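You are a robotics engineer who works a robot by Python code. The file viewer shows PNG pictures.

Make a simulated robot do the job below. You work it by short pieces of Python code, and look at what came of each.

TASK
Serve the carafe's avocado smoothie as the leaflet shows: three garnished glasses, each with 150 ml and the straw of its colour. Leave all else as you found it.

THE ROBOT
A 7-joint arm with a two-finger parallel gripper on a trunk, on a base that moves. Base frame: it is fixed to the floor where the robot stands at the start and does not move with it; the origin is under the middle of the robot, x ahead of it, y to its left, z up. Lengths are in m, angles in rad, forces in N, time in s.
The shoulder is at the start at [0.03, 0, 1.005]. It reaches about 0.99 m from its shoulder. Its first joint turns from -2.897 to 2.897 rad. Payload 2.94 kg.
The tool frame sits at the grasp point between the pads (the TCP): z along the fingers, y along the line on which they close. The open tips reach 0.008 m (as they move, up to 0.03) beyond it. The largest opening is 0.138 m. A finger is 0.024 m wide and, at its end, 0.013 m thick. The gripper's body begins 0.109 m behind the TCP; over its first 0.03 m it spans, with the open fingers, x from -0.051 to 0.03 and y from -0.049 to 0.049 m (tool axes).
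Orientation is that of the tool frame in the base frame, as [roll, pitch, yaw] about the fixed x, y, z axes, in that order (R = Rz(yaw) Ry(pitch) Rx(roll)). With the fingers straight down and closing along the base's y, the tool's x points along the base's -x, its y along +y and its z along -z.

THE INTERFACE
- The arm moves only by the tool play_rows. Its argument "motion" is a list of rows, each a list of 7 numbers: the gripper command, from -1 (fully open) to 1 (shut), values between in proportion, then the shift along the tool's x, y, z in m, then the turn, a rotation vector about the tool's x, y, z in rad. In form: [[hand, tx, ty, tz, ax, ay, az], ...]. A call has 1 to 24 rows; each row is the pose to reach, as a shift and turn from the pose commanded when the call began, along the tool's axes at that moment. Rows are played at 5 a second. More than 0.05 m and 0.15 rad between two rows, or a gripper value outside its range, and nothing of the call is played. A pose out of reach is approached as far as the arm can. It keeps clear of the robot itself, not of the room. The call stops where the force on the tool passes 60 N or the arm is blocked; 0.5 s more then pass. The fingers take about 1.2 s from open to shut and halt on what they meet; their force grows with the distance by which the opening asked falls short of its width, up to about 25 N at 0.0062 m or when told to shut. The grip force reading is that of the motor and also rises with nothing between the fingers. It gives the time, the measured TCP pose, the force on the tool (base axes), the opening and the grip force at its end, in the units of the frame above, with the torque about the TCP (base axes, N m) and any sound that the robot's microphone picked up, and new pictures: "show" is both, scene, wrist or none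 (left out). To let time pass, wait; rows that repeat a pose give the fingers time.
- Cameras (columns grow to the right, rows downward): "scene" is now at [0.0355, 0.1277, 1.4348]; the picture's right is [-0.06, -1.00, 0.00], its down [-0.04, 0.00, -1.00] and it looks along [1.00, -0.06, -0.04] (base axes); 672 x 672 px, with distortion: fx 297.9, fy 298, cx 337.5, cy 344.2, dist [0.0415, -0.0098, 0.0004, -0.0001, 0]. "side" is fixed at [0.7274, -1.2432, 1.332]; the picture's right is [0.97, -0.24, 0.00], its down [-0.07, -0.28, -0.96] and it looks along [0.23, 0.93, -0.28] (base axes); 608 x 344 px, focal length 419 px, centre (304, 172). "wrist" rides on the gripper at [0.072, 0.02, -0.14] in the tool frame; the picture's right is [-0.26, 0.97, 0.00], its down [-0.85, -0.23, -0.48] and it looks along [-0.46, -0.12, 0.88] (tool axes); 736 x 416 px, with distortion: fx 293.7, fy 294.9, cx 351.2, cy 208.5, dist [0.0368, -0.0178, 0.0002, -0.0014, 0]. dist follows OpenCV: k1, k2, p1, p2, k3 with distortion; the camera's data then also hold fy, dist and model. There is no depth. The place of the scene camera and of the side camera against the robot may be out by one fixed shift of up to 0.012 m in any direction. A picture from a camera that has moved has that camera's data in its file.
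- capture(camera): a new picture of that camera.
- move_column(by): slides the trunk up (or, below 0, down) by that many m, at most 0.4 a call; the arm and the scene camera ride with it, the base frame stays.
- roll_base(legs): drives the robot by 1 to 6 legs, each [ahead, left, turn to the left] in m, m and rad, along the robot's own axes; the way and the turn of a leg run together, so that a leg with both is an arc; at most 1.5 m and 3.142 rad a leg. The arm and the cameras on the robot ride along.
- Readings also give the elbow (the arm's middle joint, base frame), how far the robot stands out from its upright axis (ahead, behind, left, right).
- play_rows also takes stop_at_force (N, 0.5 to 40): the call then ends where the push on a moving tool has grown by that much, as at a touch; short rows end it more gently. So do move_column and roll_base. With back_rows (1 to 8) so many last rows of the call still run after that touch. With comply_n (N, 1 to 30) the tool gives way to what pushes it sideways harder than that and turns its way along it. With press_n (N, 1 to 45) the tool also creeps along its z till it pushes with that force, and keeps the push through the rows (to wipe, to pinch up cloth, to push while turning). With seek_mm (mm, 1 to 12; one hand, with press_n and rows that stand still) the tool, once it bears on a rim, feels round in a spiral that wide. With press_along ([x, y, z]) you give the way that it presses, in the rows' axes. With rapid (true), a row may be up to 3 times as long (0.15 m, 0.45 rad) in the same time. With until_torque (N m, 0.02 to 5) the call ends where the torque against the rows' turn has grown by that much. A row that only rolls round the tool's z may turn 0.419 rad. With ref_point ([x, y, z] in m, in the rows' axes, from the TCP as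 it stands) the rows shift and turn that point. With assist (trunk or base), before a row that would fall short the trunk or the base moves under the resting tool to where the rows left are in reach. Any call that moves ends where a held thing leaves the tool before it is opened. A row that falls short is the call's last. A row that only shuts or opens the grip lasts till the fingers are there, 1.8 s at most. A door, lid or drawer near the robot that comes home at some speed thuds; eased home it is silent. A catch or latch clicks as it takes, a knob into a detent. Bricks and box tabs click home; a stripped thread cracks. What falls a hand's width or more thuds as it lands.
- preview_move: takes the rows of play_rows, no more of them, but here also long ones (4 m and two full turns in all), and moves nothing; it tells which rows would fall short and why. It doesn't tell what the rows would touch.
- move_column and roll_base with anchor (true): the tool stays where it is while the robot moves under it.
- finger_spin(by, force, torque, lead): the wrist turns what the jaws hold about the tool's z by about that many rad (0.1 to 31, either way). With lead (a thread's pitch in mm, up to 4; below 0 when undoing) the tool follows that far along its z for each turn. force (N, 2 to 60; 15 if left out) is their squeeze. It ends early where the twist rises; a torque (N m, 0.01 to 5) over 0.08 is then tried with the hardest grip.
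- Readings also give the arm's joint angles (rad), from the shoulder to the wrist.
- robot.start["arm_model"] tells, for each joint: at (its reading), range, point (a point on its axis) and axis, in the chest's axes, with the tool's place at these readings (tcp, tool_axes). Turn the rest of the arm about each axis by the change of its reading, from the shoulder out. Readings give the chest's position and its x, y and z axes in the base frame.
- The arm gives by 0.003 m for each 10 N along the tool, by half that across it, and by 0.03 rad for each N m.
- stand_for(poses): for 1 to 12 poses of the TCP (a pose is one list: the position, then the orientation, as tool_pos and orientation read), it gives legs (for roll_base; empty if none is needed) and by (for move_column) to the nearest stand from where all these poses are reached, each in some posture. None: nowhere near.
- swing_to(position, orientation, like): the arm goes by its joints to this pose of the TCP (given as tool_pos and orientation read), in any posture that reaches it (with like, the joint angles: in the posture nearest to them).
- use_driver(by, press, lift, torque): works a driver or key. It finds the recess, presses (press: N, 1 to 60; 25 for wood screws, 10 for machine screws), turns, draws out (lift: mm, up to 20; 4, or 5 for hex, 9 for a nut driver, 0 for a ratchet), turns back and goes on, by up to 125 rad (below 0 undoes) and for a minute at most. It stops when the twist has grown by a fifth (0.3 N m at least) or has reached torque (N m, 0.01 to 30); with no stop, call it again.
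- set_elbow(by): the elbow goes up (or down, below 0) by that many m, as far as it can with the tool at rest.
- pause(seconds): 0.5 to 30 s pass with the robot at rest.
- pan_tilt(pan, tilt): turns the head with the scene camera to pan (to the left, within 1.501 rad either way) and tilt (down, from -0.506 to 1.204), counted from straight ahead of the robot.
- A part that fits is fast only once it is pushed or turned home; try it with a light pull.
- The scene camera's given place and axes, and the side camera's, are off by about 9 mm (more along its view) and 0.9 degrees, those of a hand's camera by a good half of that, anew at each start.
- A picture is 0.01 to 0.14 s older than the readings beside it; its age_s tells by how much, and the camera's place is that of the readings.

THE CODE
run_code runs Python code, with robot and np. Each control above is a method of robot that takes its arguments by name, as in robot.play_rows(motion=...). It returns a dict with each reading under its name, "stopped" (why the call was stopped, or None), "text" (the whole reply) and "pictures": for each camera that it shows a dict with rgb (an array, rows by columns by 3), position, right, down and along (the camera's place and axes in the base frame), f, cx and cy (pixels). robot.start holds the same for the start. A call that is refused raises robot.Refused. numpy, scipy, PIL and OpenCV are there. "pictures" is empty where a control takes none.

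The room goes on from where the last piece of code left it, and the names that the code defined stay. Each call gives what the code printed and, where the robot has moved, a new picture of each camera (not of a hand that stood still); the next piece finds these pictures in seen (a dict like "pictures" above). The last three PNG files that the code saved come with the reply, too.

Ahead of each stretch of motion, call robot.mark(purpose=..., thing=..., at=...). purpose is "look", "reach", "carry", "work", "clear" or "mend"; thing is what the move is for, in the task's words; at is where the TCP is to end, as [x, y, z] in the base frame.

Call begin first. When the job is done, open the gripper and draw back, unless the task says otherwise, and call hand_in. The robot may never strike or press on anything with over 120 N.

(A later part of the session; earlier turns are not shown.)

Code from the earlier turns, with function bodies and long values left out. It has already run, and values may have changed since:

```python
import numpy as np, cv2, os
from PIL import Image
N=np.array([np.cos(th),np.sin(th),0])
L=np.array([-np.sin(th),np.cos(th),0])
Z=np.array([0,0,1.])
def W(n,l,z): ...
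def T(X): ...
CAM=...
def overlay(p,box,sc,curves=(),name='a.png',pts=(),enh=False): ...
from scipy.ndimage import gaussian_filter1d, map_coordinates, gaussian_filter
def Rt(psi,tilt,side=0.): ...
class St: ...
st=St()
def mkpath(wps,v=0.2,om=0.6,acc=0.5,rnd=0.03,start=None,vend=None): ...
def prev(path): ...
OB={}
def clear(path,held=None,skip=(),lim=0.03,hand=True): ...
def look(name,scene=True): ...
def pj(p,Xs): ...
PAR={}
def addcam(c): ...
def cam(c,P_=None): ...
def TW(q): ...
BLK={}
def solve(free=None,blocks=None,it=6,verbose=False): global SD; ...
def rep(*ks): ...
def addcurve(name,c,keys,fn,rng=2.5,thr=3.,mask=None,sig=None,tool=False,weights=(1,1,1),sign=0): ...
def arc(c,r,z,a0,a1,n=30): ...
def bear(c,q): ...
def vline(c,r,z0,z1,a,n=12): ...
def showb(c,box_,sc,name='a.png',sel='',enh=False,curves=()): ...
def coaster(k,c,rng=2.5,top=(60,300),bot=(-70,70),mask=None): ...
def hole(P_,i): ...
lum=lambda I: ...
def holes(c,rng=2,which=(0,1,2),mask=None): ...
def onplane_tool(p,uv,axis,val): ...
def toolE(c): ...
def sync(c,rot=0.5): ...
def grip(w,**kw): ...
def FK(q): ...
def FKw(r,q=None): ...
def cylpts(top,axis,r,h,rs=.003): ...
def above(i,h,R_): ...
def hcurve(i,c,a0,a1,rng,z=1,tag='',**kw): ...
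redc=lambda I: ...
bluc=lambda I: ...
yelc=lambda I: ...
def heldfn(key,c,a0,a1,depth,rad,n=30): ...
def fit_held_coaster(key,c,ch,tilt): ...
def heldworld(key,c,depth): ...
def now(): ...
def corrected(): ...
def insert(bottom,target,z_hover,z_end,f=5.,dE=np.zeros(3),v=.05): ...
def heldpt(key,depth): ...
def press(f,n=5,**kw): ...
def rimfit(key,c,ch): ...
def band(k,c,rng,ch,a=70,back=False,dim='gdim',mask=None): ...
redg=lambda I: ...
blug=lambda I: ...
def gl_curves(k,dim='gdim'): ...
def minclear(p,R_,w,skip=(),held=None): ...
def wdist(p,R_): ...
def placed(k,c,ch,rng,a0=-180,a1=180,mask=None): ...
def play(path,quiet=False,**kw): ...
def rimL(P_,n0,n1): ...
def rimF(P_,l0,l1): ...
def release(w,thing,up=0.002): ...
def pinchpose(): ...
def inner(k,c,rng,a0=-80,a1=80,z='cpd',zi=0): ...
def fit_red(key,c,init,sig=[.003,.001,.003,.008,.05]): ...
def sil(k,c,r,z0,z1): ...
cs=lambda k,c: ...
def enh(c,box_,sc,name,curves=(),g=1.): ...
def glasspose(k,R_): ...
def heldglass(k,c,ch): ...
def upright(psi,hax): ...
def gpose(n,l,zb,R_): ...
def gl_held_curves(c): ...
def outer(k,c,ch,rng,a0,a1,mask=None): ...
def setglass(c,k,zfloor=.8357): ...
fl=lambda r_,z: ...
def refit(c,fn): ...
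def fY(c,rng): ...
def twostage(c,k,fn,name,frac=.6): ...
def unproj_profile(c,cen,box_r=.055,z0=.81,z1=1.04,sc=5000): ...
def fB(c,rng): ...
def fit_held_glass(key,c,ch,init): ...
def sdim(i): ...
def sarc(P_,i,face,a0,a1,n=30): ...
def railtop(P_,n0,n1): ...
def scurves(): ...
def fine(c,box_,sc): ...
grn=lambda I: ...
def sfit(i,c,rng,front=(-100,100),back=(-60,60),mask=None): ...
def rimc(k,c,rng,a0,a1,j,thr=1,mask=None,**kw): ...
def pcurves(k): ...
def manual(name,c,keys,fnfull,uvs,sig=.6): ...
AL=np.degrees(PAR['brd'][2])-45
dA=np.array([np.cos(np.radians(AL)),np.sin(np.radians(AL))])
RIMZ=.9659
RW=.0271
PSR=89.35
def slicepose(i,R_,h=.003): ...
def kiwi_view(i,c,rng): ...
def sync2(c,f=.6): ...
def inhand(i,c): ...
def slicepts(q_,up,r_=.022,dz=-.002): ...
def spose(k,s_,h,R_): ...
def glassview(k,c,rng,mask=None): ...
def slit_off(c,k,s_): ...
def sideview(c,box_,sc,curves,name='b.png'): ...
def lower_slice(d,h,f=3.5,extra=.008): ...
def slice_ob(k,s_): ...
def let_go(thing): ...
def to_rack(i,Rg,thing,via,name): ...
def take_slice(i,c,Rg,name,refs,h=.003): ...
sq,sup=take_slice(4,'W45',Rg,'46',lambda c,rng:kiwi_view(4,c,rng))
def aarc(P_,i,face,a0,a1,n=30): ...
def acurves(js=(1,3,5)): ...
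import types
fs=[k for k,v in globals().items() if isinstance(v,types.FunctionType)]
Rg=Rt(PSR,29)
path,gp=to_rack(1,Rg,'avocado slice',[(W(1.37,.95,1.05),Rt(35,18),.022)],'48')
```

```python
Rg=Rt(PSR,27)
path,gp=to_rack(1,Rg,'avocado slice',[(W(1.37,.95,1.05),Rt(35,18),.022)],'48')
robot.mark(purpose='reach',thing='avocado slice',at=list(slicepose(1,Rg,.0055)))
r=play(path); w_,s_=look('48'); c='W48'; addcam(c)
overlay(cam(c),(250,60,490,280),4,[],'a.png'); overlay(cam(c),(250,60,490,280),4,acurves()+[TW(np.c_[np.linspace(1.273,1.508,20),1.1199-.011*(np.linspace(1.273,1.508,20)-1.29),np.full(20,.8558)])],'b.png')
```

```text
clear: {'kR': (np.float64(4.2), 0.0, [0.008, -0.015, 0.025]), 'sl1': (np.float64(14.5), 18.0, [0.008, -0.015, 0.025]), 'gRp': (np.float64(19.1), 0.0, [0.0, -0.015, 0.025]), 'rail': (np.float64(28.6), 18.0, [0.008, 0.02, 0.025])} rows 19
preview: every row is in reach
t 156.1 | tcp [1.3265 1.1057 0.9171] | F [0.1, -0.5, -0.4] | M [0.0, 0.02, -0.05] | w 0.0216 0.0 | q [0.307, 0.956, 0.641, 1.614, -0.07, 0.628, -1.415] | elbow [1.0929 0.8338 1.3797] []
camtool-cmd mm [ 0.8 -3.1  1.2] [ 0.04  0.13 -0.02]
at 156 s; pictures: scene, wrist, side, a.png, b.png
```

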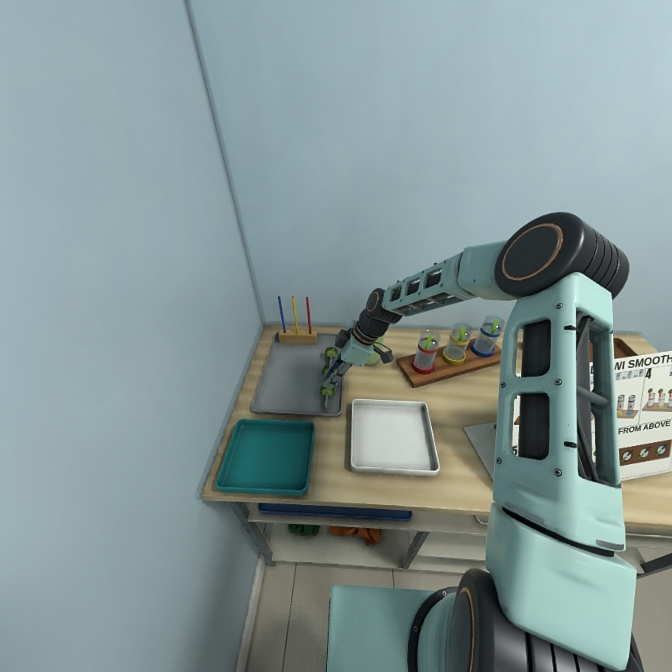

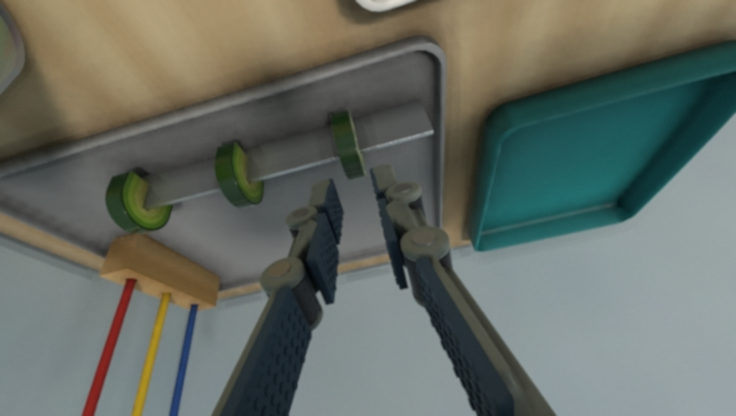

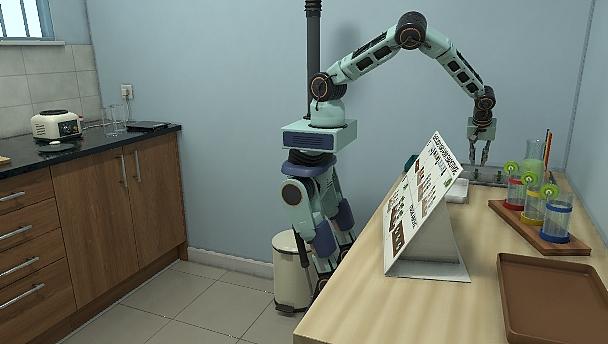

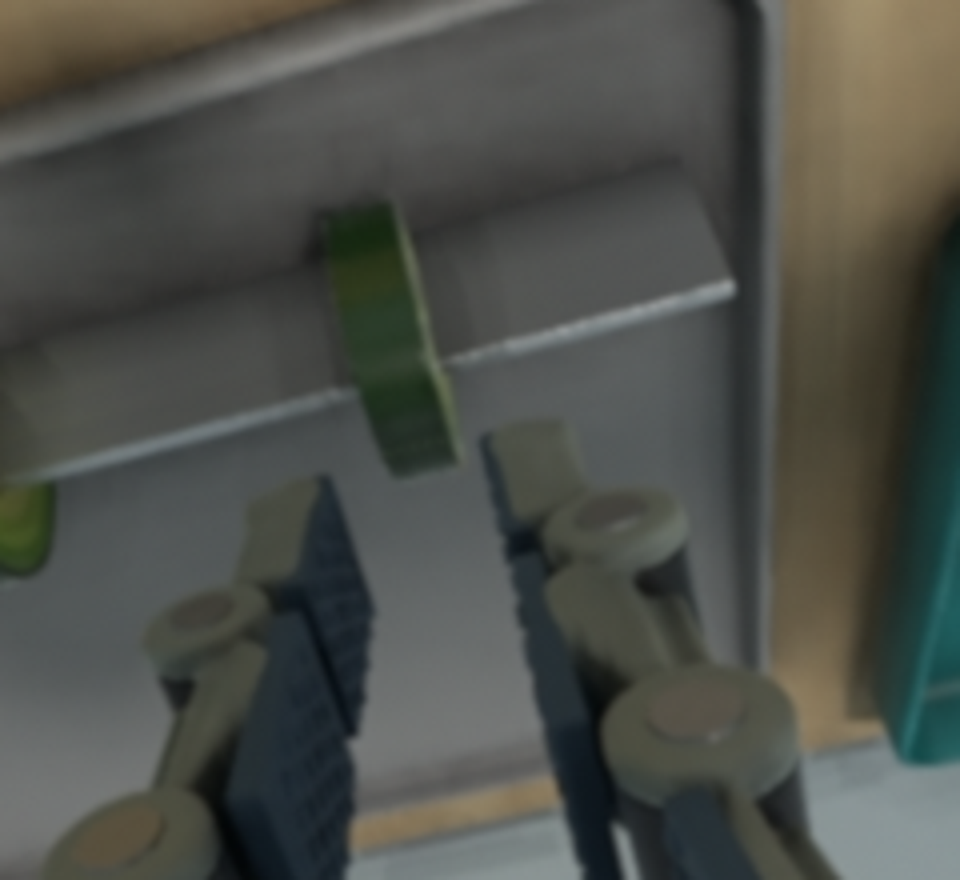

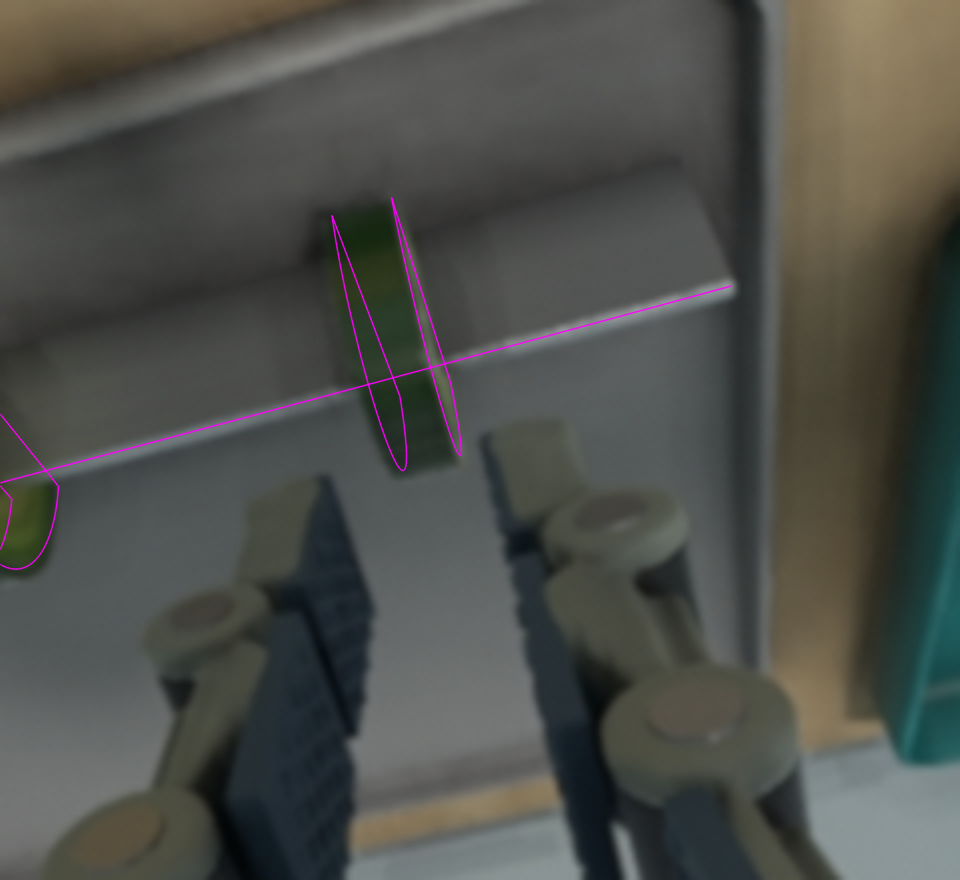

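```python
def ridge(name,c,keys,fn,rng,mask=None,sig=.35):
    cc=cam(c); uv=pj(cc,fn(PAR)); t=np.gradient(uv,axis=0); nr=np.c_[t[:,1],-t[:,0]]; nr/=np.linalg.norm(nr,axis=1)[:,None]
    ss=np.arange(-rng,rng+.01,.125); Q=uv[:,None]+ss[None,:,None]*nr[:,None]
    g=gaussian_filter(CAM[c][1]['rgb'].astype(float).mean(-1),.6); I=map_coordinates(g,[Q[...,1],Q[...,0]],order=3,mode='nearest')
    j=I.argmax(1); ok=(j>1)&(j<len(ss)-2)&(I.max(1)-np.maximum(I[:,0],I[:,-1])>4)
    if mask is not None: ok&=mask(uv)
    if ok.sum()<3: BLK.pop(name,None); return 0
    e=uv+ss[j][:,None]*nr
    BLK[name]=dict(cam=c,keys=keys,fn=lambda P_:fn(P_)[ok],uv=e[ok],nrm=nr[ok],sig=sig*np.sqrt(ok.sum()/3),rob=.4,tool=False); return ok.sum()
def avrefs(i,segs,others=()):
    def refs(c,rng):
        for a,b in segs: ridge('rl%s%d'%(c,a*1000),c,['rail'],lambda P_,a=a,b=b:railtop(P_,a,b),rng+1)
        for f in(-1,1): addcurve('a%d%s%d'%(i,c,f),c,['a%d'%i,'av'],lambda P_,f=f:aarc(P_,i,f,-85,-45,12),rng,weights=lum,thr=1.5)
    return refs
refs=avrefs(1,[(1.276,1.318),(1.338,1.375)])
for rng in(2.5,1.5): refs(c,rng); solve(['E_'+c])
print(PAR['E_'+c]*1000)
showb(c,(250,60,490,280),4,'a.png',curves=acurves((1,)))
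overlay(cam(c),(80,120,290,250),5,[],'b.png')
```

```text
[ 0.16844715 -0.52332645  1.10016482  0.29402281  0.07750852  1.18904106]
at 156 s; pictures: a.png, b.png
```

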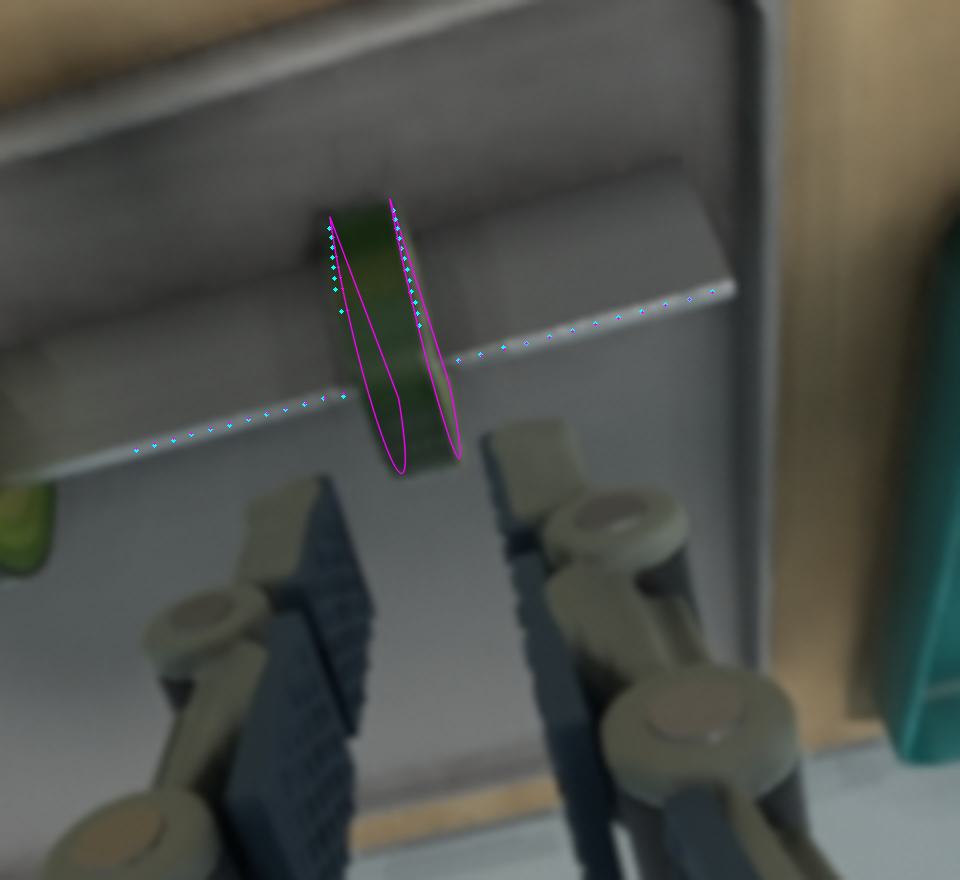

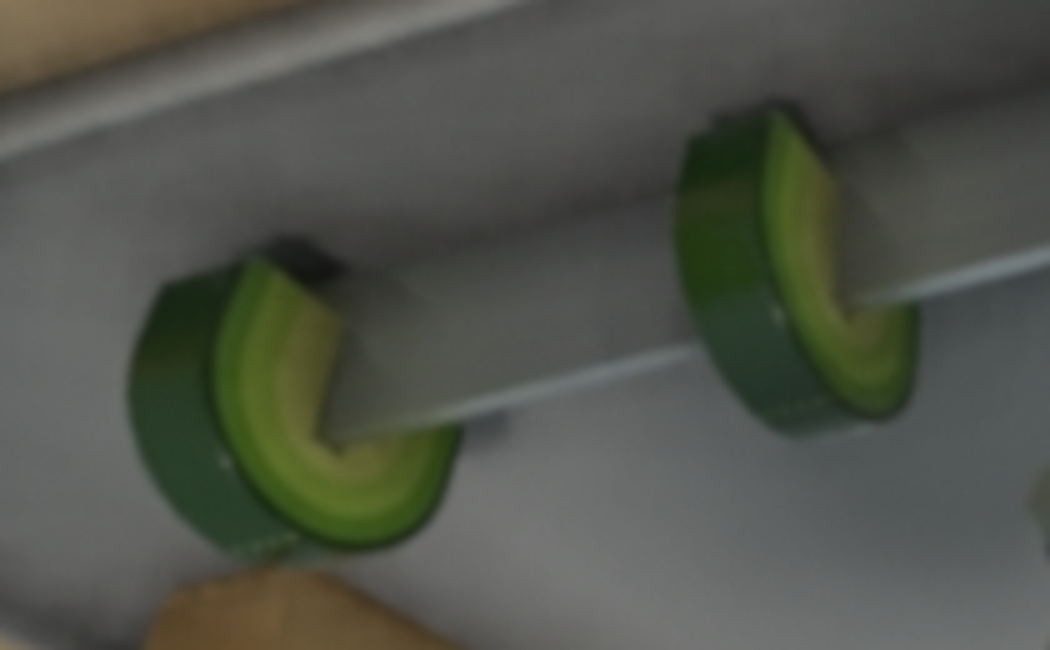

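```python
def rectify(c,o,ex,ey,ext=.03,px=600,name=None,curves=()):
    u=np.linspace(-ext,ext,px); U,V=np.meshgrid(u,-u); X=o+U.reshape(-1,1)*ex+V.reshape(-1,1)*ey
    cc=cam(c) if isinstance(c,str) else c
    uv=pj(cc,X).astype(np.float32).reshape(px,px,2); im=cv2.remap(cc['rgb'],uv[...,0],uv[...,1],cv2.INTER_CUBIC)
    lo,hi=np.percentile(im,[.5,99.8]); im=np.ascontiguousarray(np.clip((im.astype(float)-lo)/(hi-lo)*255,0,255).astype(np.uint8))
    for k in np.arange(-round(ext*100),round(ext*100)+1)*.01:
        x=int(round((k+ext)/(2*ext)*(px-1))); 
        for y in np.arange(-round(ext*100),round(ext*100)+1)*.01:
            yy=int(round((y+ext)/(2*ext)*(px-1))); cv2.drawMarker(im,(x,yy),(255,0,255),cv2.MARKER_CROSS,8,1)
    if name: Image.fromarray(im).save(name)
    return im
ims=[rectify(c,W(n_,1.1199-.011*(n_-1.29),.8558),-L,Z) for n_ in(1.402,1.482)]
Image.fromarray(np.hstack(ims)).save('a.png')
```

```text
at 156 s; pictures: a.png
```

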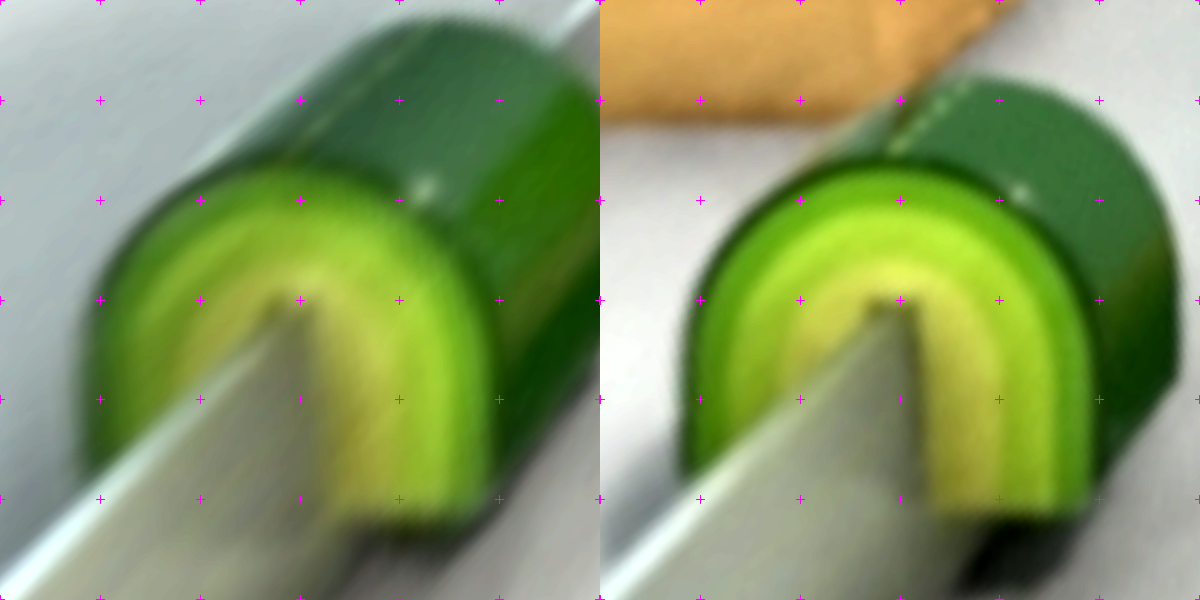

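```python
def avout(y):
    a=np.radians(np.linspace(0,180,25)); o=np.r_[[[.021,-.022]],np.c_[.021*np.cos(a),-.006+.021*np.sin(a)],[[-.021,-.022],[-.0038,-.022],[-.0025,0],[.0025,0],[.0038,-.022],[.021,-.022]]]
    return np.c_[o[:,0],np.full(len(o),y),o[:,1]]
def heldav(c,q_,up):
    t_,R_=toolE(c); a=np.cross([0,1,0],up); B=np.array([a,[0,1,0],up]); return [t_+(q_+avout(y)@B)@R_.T for y in(-.005,.005)]
def avpts(q_,up):
    a=np.cross([0,1,0],up); pts=[(.016*np.cos(t),-.006+.016*np.sin(t)) for t in np.linspace(0,np.pi,7)]+[(x,z) for x in(-.016,-.009,.009,.016) for z in(-.012,-.017)]
    return np.array([list(q_+a*x+up*z)+[.005] for x,z in pts])
def rackav(i):
    n_=PAR['a%d'%i][0]; o=W(n_,1.1199-.011*(n_-1.29),.8558); return [o+avout(y)@np.array([L,N,Z]) for y in(-.005,.005)]
refs2=lambda c,rng:[ridge('rl%s%d'%(c,a*1000),c,['rail'],lambda P_,a=a,b=b:railtop(P_,a,b),rng+1) for a,b in[(1.274,1.295),(1.36,1.385),(1.42,1.45)]]
sq,sup=take_slice(1,'W48',Rg,'49',refs2,h=.0055)
c='W49'; print(PAR['E_'+c]*1000)
showb(c,(80,60,490,280),2.5,'a.png',curves=heldav(c,sq,sup)+rackav(3)+rackav(5))
overlay(cam(c),(290,110,430,250),6,heldav(c,sq,sup),'b.png')
```

```text
sync mm [ 0.4 -1.5  0.1]
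err [ 0.1 -1.6  1.4] [-0.1, -0.3, 0.2]
t 158.2 | tcp [1.3253 1.1068 0.8882] | F [-0.9, 0.2, 0.4] | M [-0.03, -0.03, 0.04] | w 0.012 24.2 | q [0.295, 1.012, 0.625, 1.602, -0.084, 0.588, -1.426] | elbow [1.0998 0.8384 1.3596] ['mean force: [-0.17, -0.02, -0.26]']
camtool-cmd mm [-0.1 -1.6  1.3] [0.06 0.06 0.14]
slit end in tool [0.0007 0.     0.0349] tilt 27.03
[-0.2153695  -0.87259241 -0.0654997   0.76743284 -0.34555541  2.02341095]
at 158 s; pictures: scene, wrist, side, a.png, b.png
```

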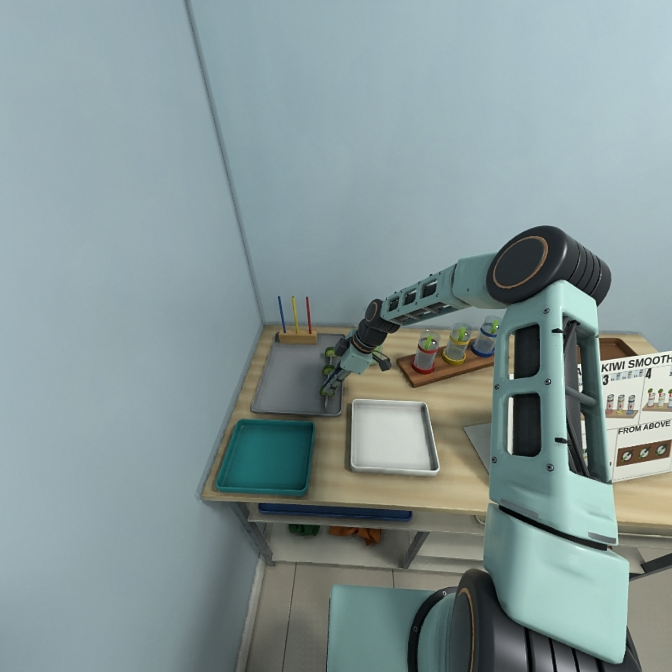

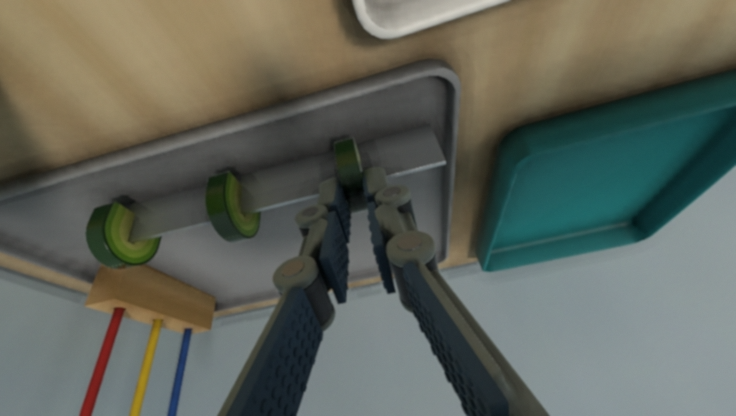

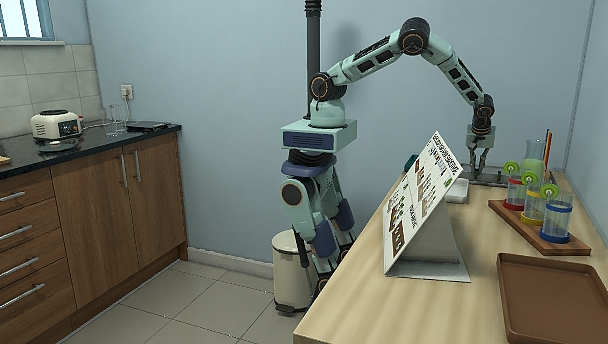

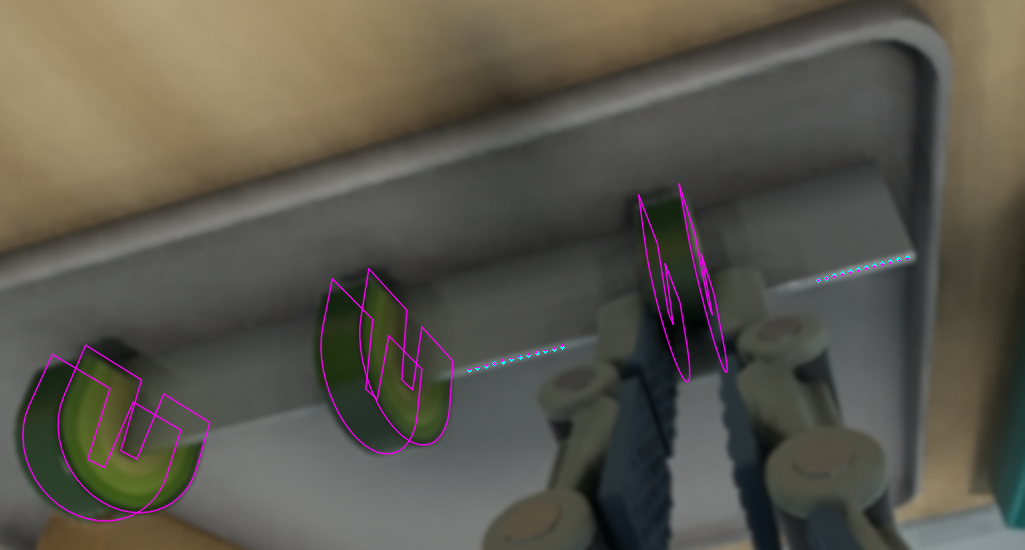

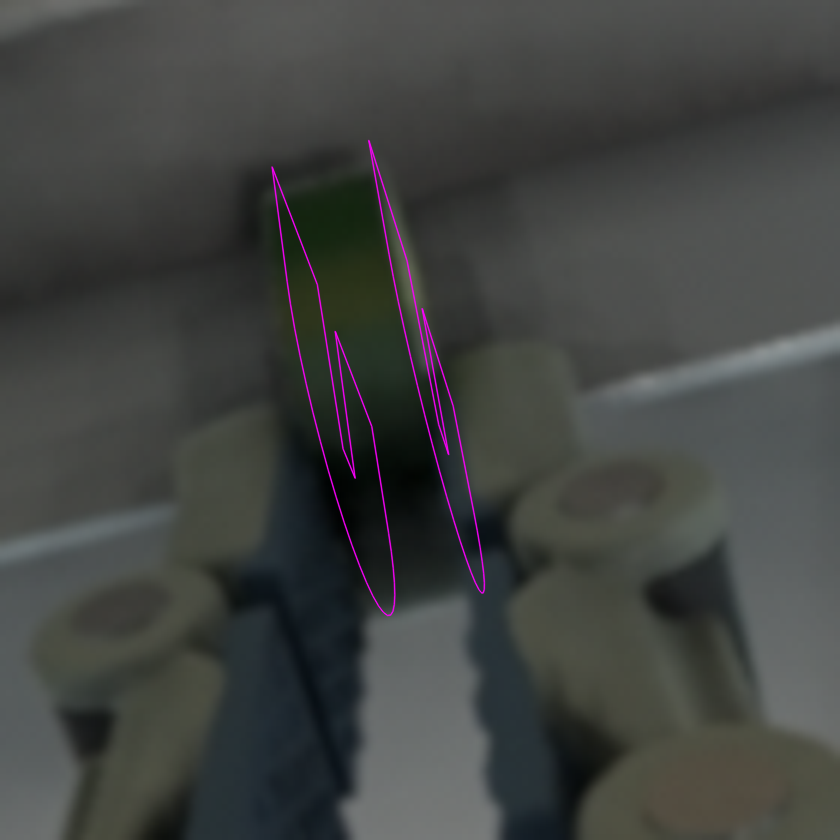

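```python
def avout(y):
    a=np.radians(np.linspace(0,180,25)); o=np.r_[[[.021,-.020]],np.c_[.021*np.cos(a),-.006+.021*np.sin(a)],[[-.021,-.020],[-.0038,-.020],[-.0025,0],[.0025,0],[.0038,-.020],[.021,-.020]]]
    return np.c_[o[:,0],np.full(len(o),y*1.2),o[:,1]]
Rp=upright(AL,sup); hv=spose('pB',1,.028,Rp); print(wdist(hv,Rp))
HP=avpts(sq,sup)
path=mkpath([(st.p+Z*.045,st.R,st.w),(st.p+W(0,-.02,.11),st.R,st.w),(W(1.38,.95,1.06),upright(40,sup),st.w),(hv+W(-.035,.03,.045),Rp,st.w),(hv+W(-.005,.004,.025),Rp,st.w),(hv,Rp,st.w)],v=.22,om=.7,rnd=.03)
clear(path,HP,skip=('sl1',)); prev(path); print(max(wdist(p,R_) for p,R_,_ in path))
```

```text
0.69
clear: {'rail': (np.float64(-1.2), 0.0, [0.016, 0.0, 0.046]), 'gBp': (np.float64(6.0), 19.0, [0.023, 0.0, 0.043]), 'kB': (np.float64(7.2), 18.0, [0.023, 0.0, 0.043]), 'kR': (np.float64(24.6), 11.3, [0.023, 0.0, 0.043]), 'table': (np.float64(27.4), 0.0, [-0.006, 0.0, 0.057]), 'kY': (np.float64(28.0), 14.0, [0.023, 0.0, 0.043])} rows 20
preview: every row is in reach
0.69
at 158 s; pictures: scene, wrist, side
```

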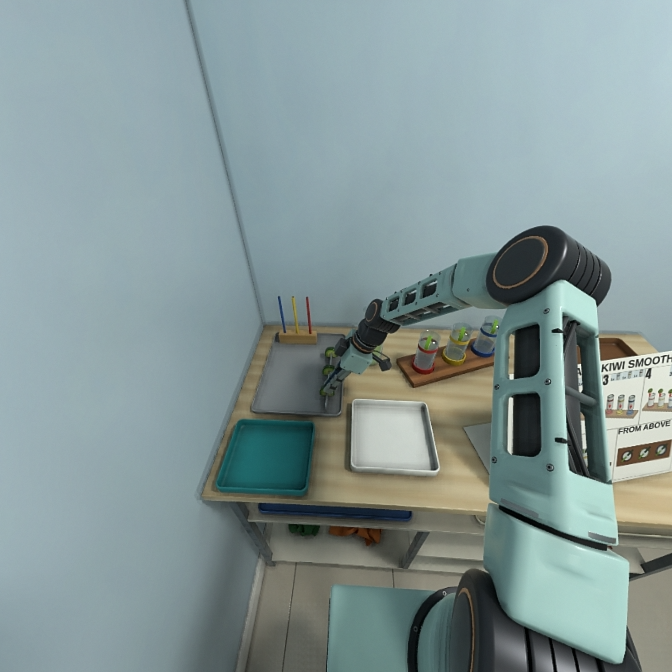

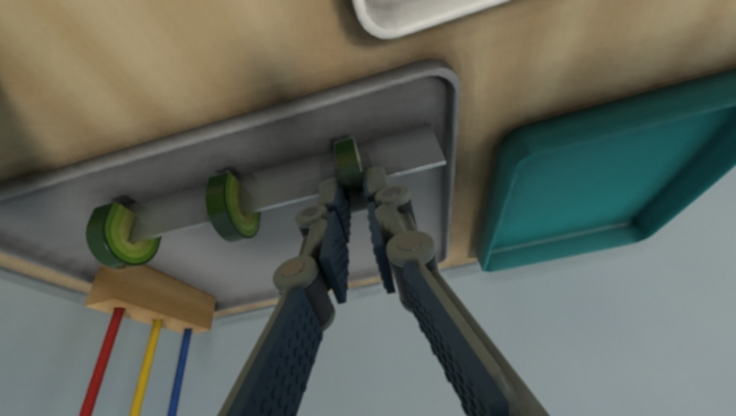

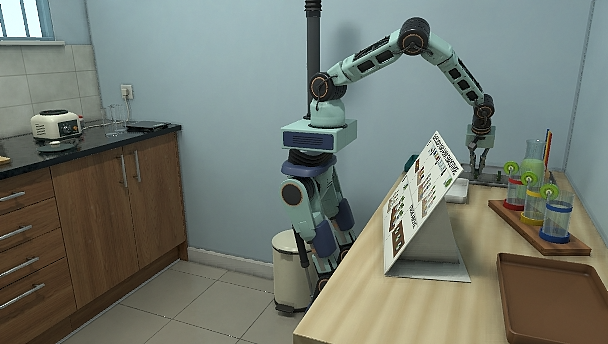

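```python
hv=spose('pB',1,.029,Rp)
path=mkpath([(st.p+Z*.045,st.R,st.w),(st.p+W(0,-.02,.11),st.R,st.w),(W(1.38,.95,1.065),upright(40,sup),st.w),(hv+W(-.03,.03,.05),Rp,st.w),(hv+W(-.001,.002,.028),Rp,st.w),(hv,Rp,st.w)],v=.22,om=.7,rnd=.03)
clear(path,HP,skip=('sl1',)); print(max(wdist(p,R_) for p,R_,_ in path))
robot.mark(purpose='carry',thing='avocado slice',at=list(spose('pB',1,0,Rp)))
r=play(path); del OB['sl1']
w_,s_=look('50'); c='W50'; addcam(c)
for rng in(3,1.5): glassview('pB',c,rng); solve(['E_'+c])
print(PAR['E_'+c]*1000); d,h=slit_off(c,'pB',1)
showb(c,(250,60,470,280),4,'a.png',curves=heldav(c,sq,sup)+pcurves('pB')); enh(c,(250,60,470,280),4,'c.png')
sideview(c,(510,150,590,250),6,heldav(c,sq,sup)+pcurves('pB'))
```

```text
clear: {'rail': (np.float64(-1.2), 0.0, [0.016, 0.0, 0.046]), 'gBp': (np.float64(7.0), 19.0, [0.023, 0.0, 0.043]), 'kB': (np.float64(9.8), 18.3, [0.023, 0.0, 0.043]), 'table': (np.float64(27.5), 0.0, [-0.006, 0.0, 0.057]), 'kR': (np.float64(29.8), 11.3, [0.023, 0.0, 0.043])} rows 20
0.69
t 162.7 | tcp [1.5419 0.613  1.0269] | F [0.2, -0.5, -0.9] | M [-0.02, 0.0, -0.01] | w 0.012 23.8 | q [0.339, 1.096, -0.101, 0.738, 0.096, 0.836, -0.003] | elbow [1.1077 0.7936 1.3275] []
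camtool-cmd mm [0.8 1.2 0.1] [ 0.03 -0.12  0.21]
[-0.81800104 -0.53289684  0.07784206  0.46899488 -0.55146546 -0.16260223]
slit end [1.5554 0.606  0.9944] needed: radial(along dA) 0.2, tangential -0.7 mm; height 28.5; lean deg [-0.1 -0. ]
at 163 s; pictures: scene, wrist, side, a.png, c.png, b.png
```

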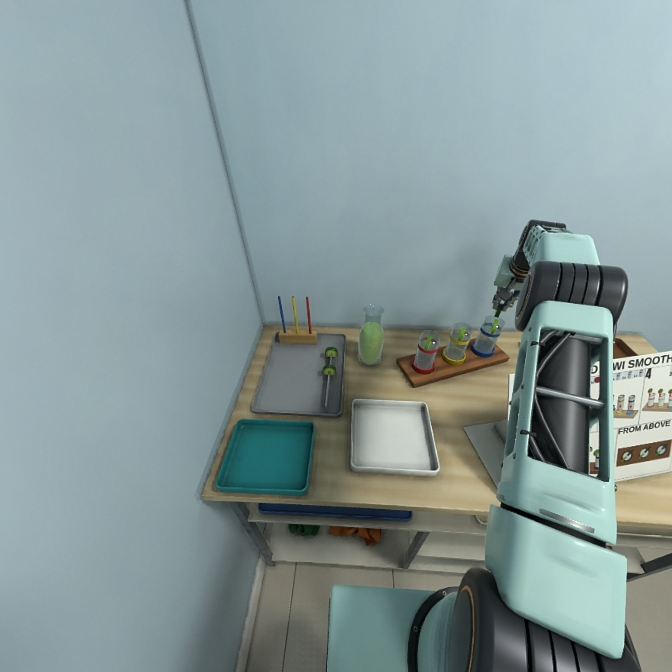

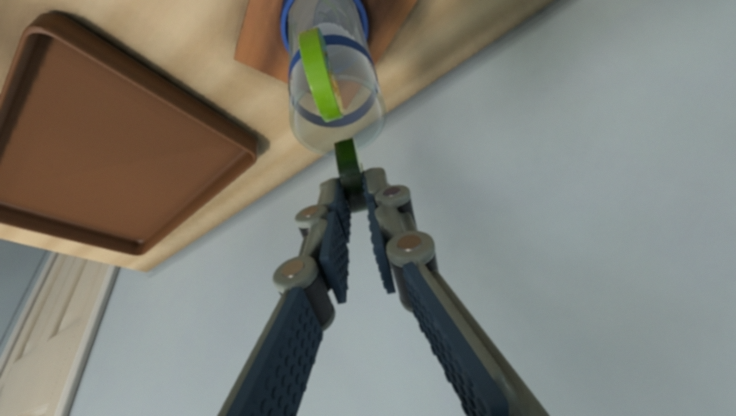

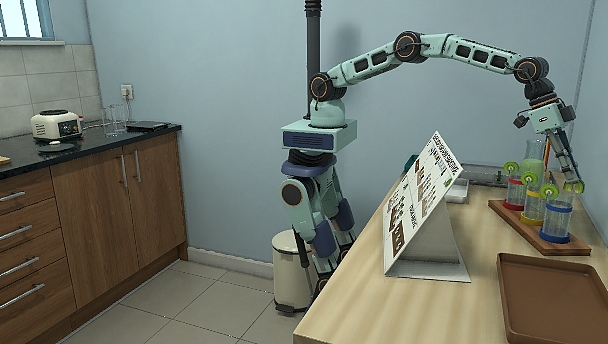

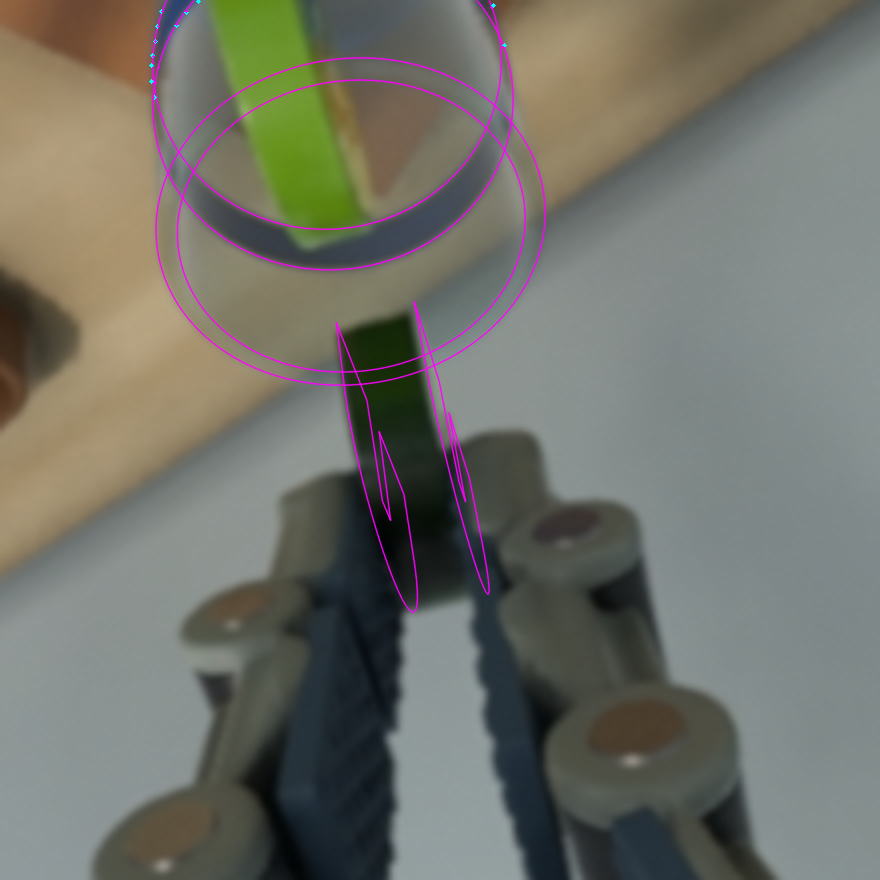

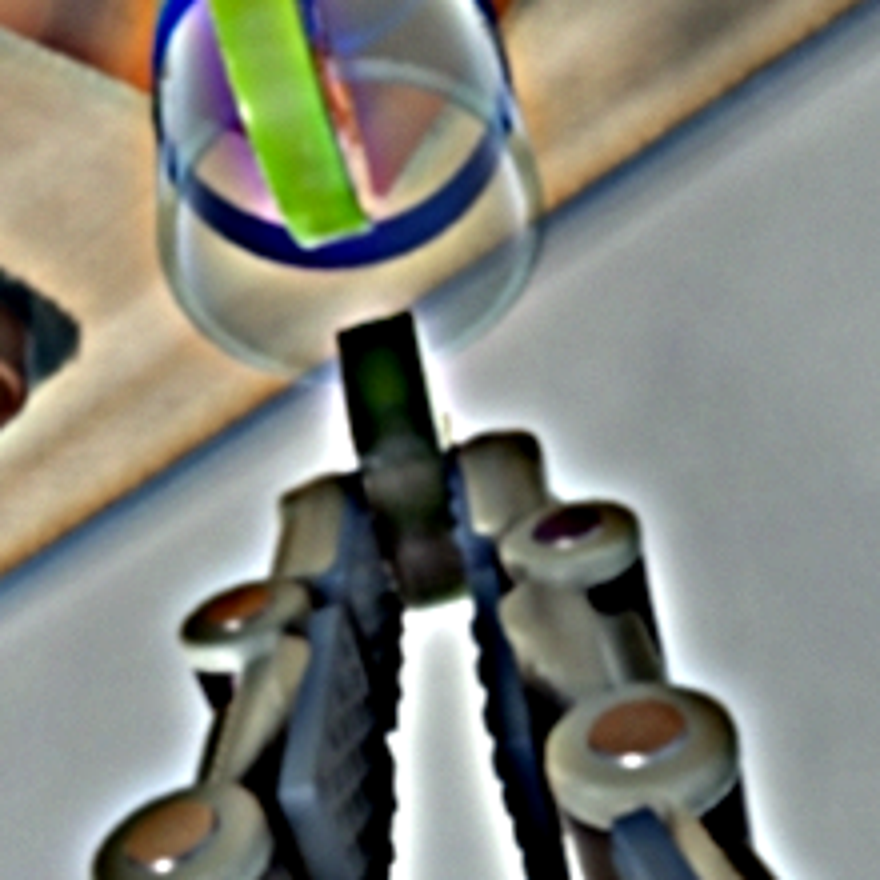

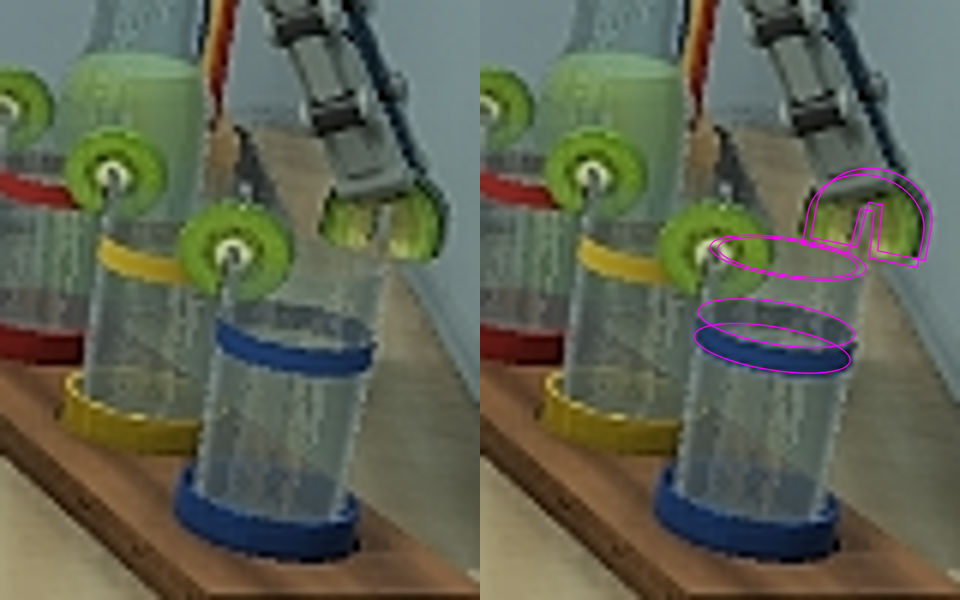

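```python
r=lower_slice(d*.8,h)
w_,s_=look('51',False); c='W51'; addcam(c)
for rng in(3,1.5): glassview('pB',c,rng); solve(['E_'+c])
print(PAR['E_'+c]*1000); d,h=slit_off(c,'pB',1)
showb(c,(250,20,470,240),4,'a.png',curves=heldav(c,sq,sup)+pcurves('pB'))
sideview(c,(510,150,590,250),6,heldav(c,sq,sup)+pcurves('pB'))
```

```text
!! stopped in row 10: the force on the tool changed by as much as was asked; the commanded pose now lies on the row's line, as far along as the tool got
t 165.3 | tcp [1.5423 0.6112 0.9972] | F [-0.3, 0.6, 1.6] | M [-0.01, -0.01, -0.01] | w 0.012 23.5 | q [0.34, 1.133, -0.098, 0.754, 0.098, 0.782, -0.009] | elbow [1.1122 0.7932 1.3127] []
slit end [1.5564 0.6051 0.9625] over rim mm -3.4
camtool-cmd mm [0. 0. 0.] [ 0.08 -0.05  0.21]
[-0.07377294  0.71513412  0.19025868 -0.04352379  0.01823706  0.13092516]
slit end [1.5568 0.6047 0.963 ] needed: radial(along dA) -1.6, tangential -0.1 mm; height -2.9; lean deg [-0.1 -0.1]
at 165 s; pictures: scene, wrist, side, a.png, b.png
```

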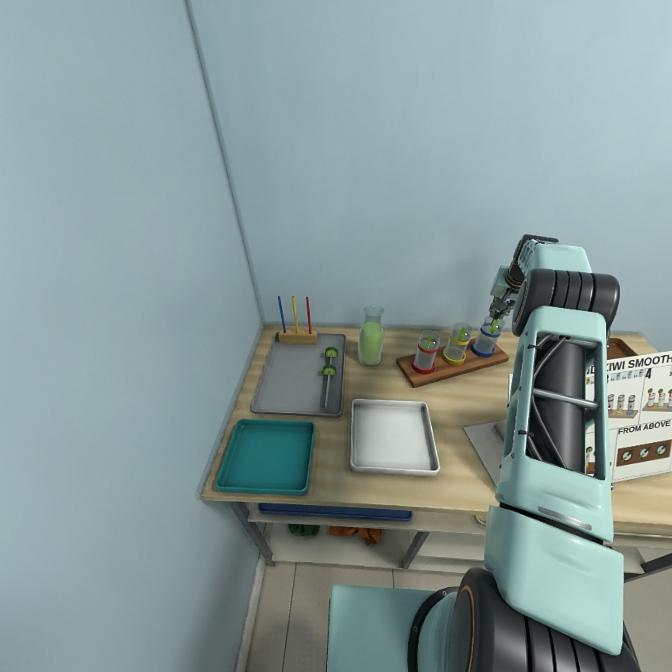

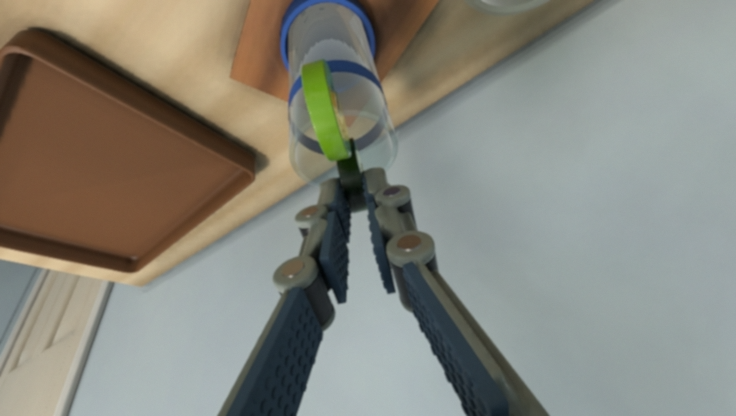

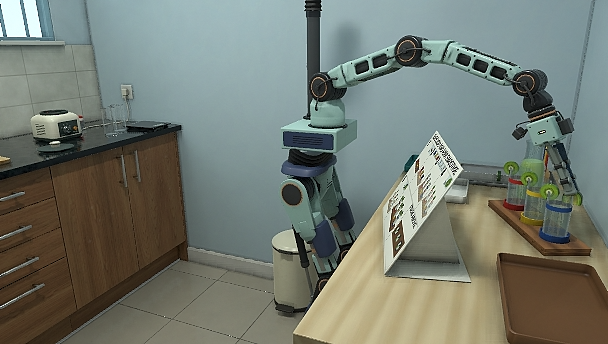

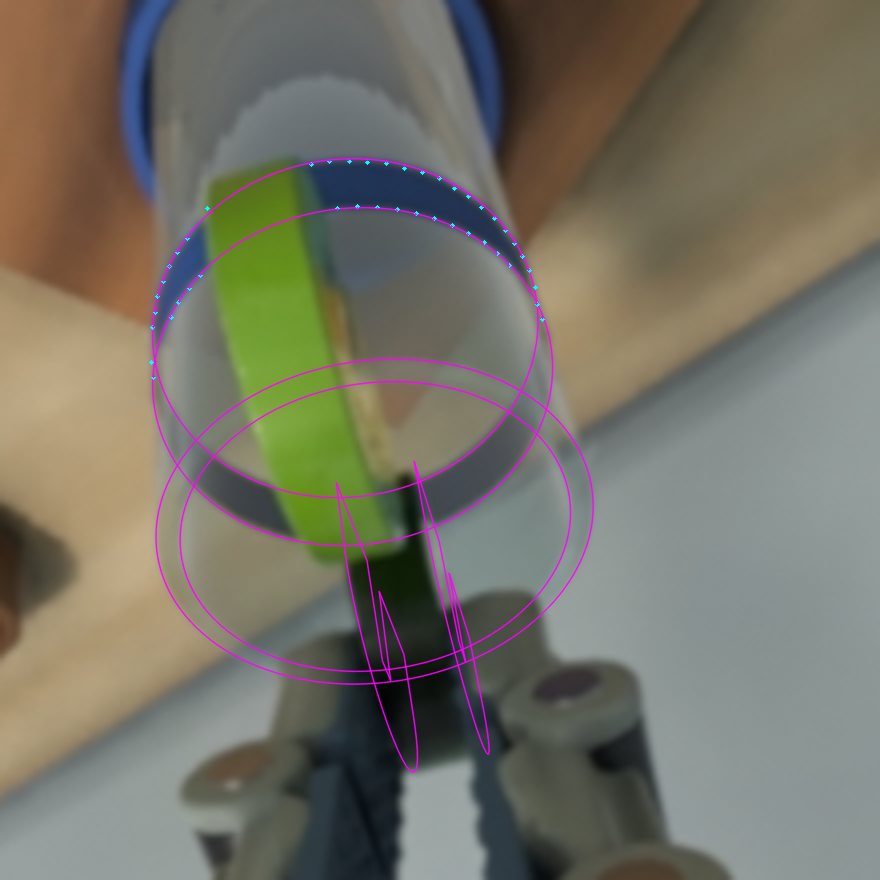

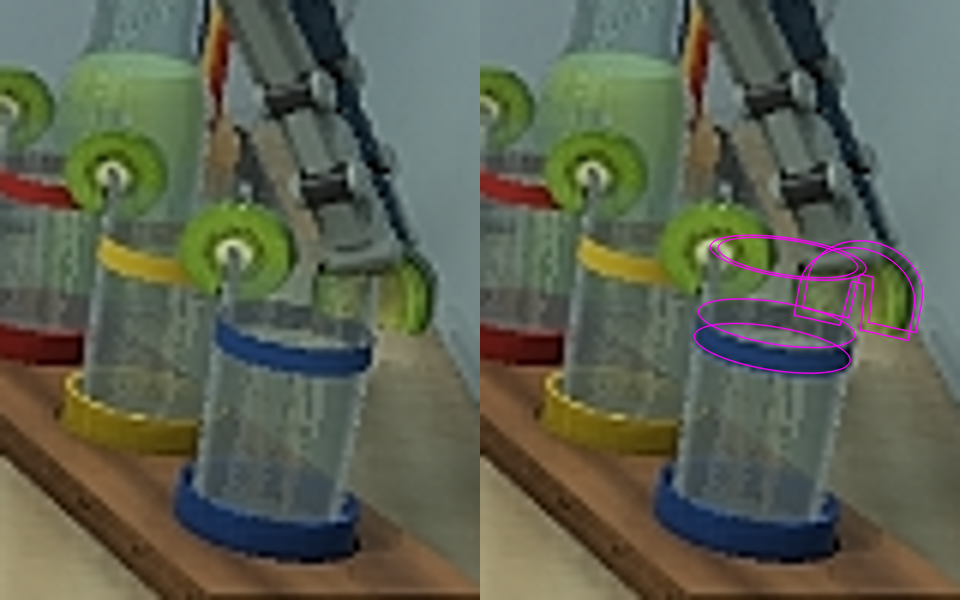

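```python
def let_go2(thing):
    robot.mark(purpose='clear',thing=thing,at=list(st.p+Z*.05))
    return play([(st.p+Z*.0003,st.R,.0175),(st.p+Z*.001,st.R,.0175),(st.p+Z*.002,st.R,.0175),(st.p+Z*.008,st.R,.0175)],quiet=True)
let_go2('avocado slice'); OB['aB']=slice_ob('pB',1)
print(st.r['width'],st.r['contact_force'])
Rg=Rt(PSR,15)
gp=slicepose(3,Rg)
path=mkpath([(st.p+Z*.035+W(-.006,.003,0),st.R,.0175),(st.p+W(-.06,.06,.07),Rt(-10,25),.024),(W(1.39,.95,1.075),Rt(45,18),.024),(gp+W(-.004,-.004,.085),Rg,.024),(gp+Z*.03,Rg,.024)],v=.22,om=.7,rnd=.035)
clear(path); prev(path); print(max(wdist(p,R_) for p,R_,_ in path),minclear(gp,Rg,.024))
sideview(c,(510,150,590,250),6,[])
```

```text
0.0176 [0.2, 0.4, 0.1]
clear: {'aB': (np.float64(5.2), 0.0, [0.008, -0.013, 0.025]), 'kB': (np.float64(15.0), 0.3, [0.008, -0.013, 0.025]), 'sl3': (np.float64(15.8), 18.0, [0.008, 0.016, 0.025]), 'gBp': (np.float64(19.5), 0.0, [0.008, 0.018, 0.025])} rows 19
preview: every row is in reach
0.687 (np.float64(1.9), 'rail')
at 167 s; pictures: scene, wrist, side, b.png
```

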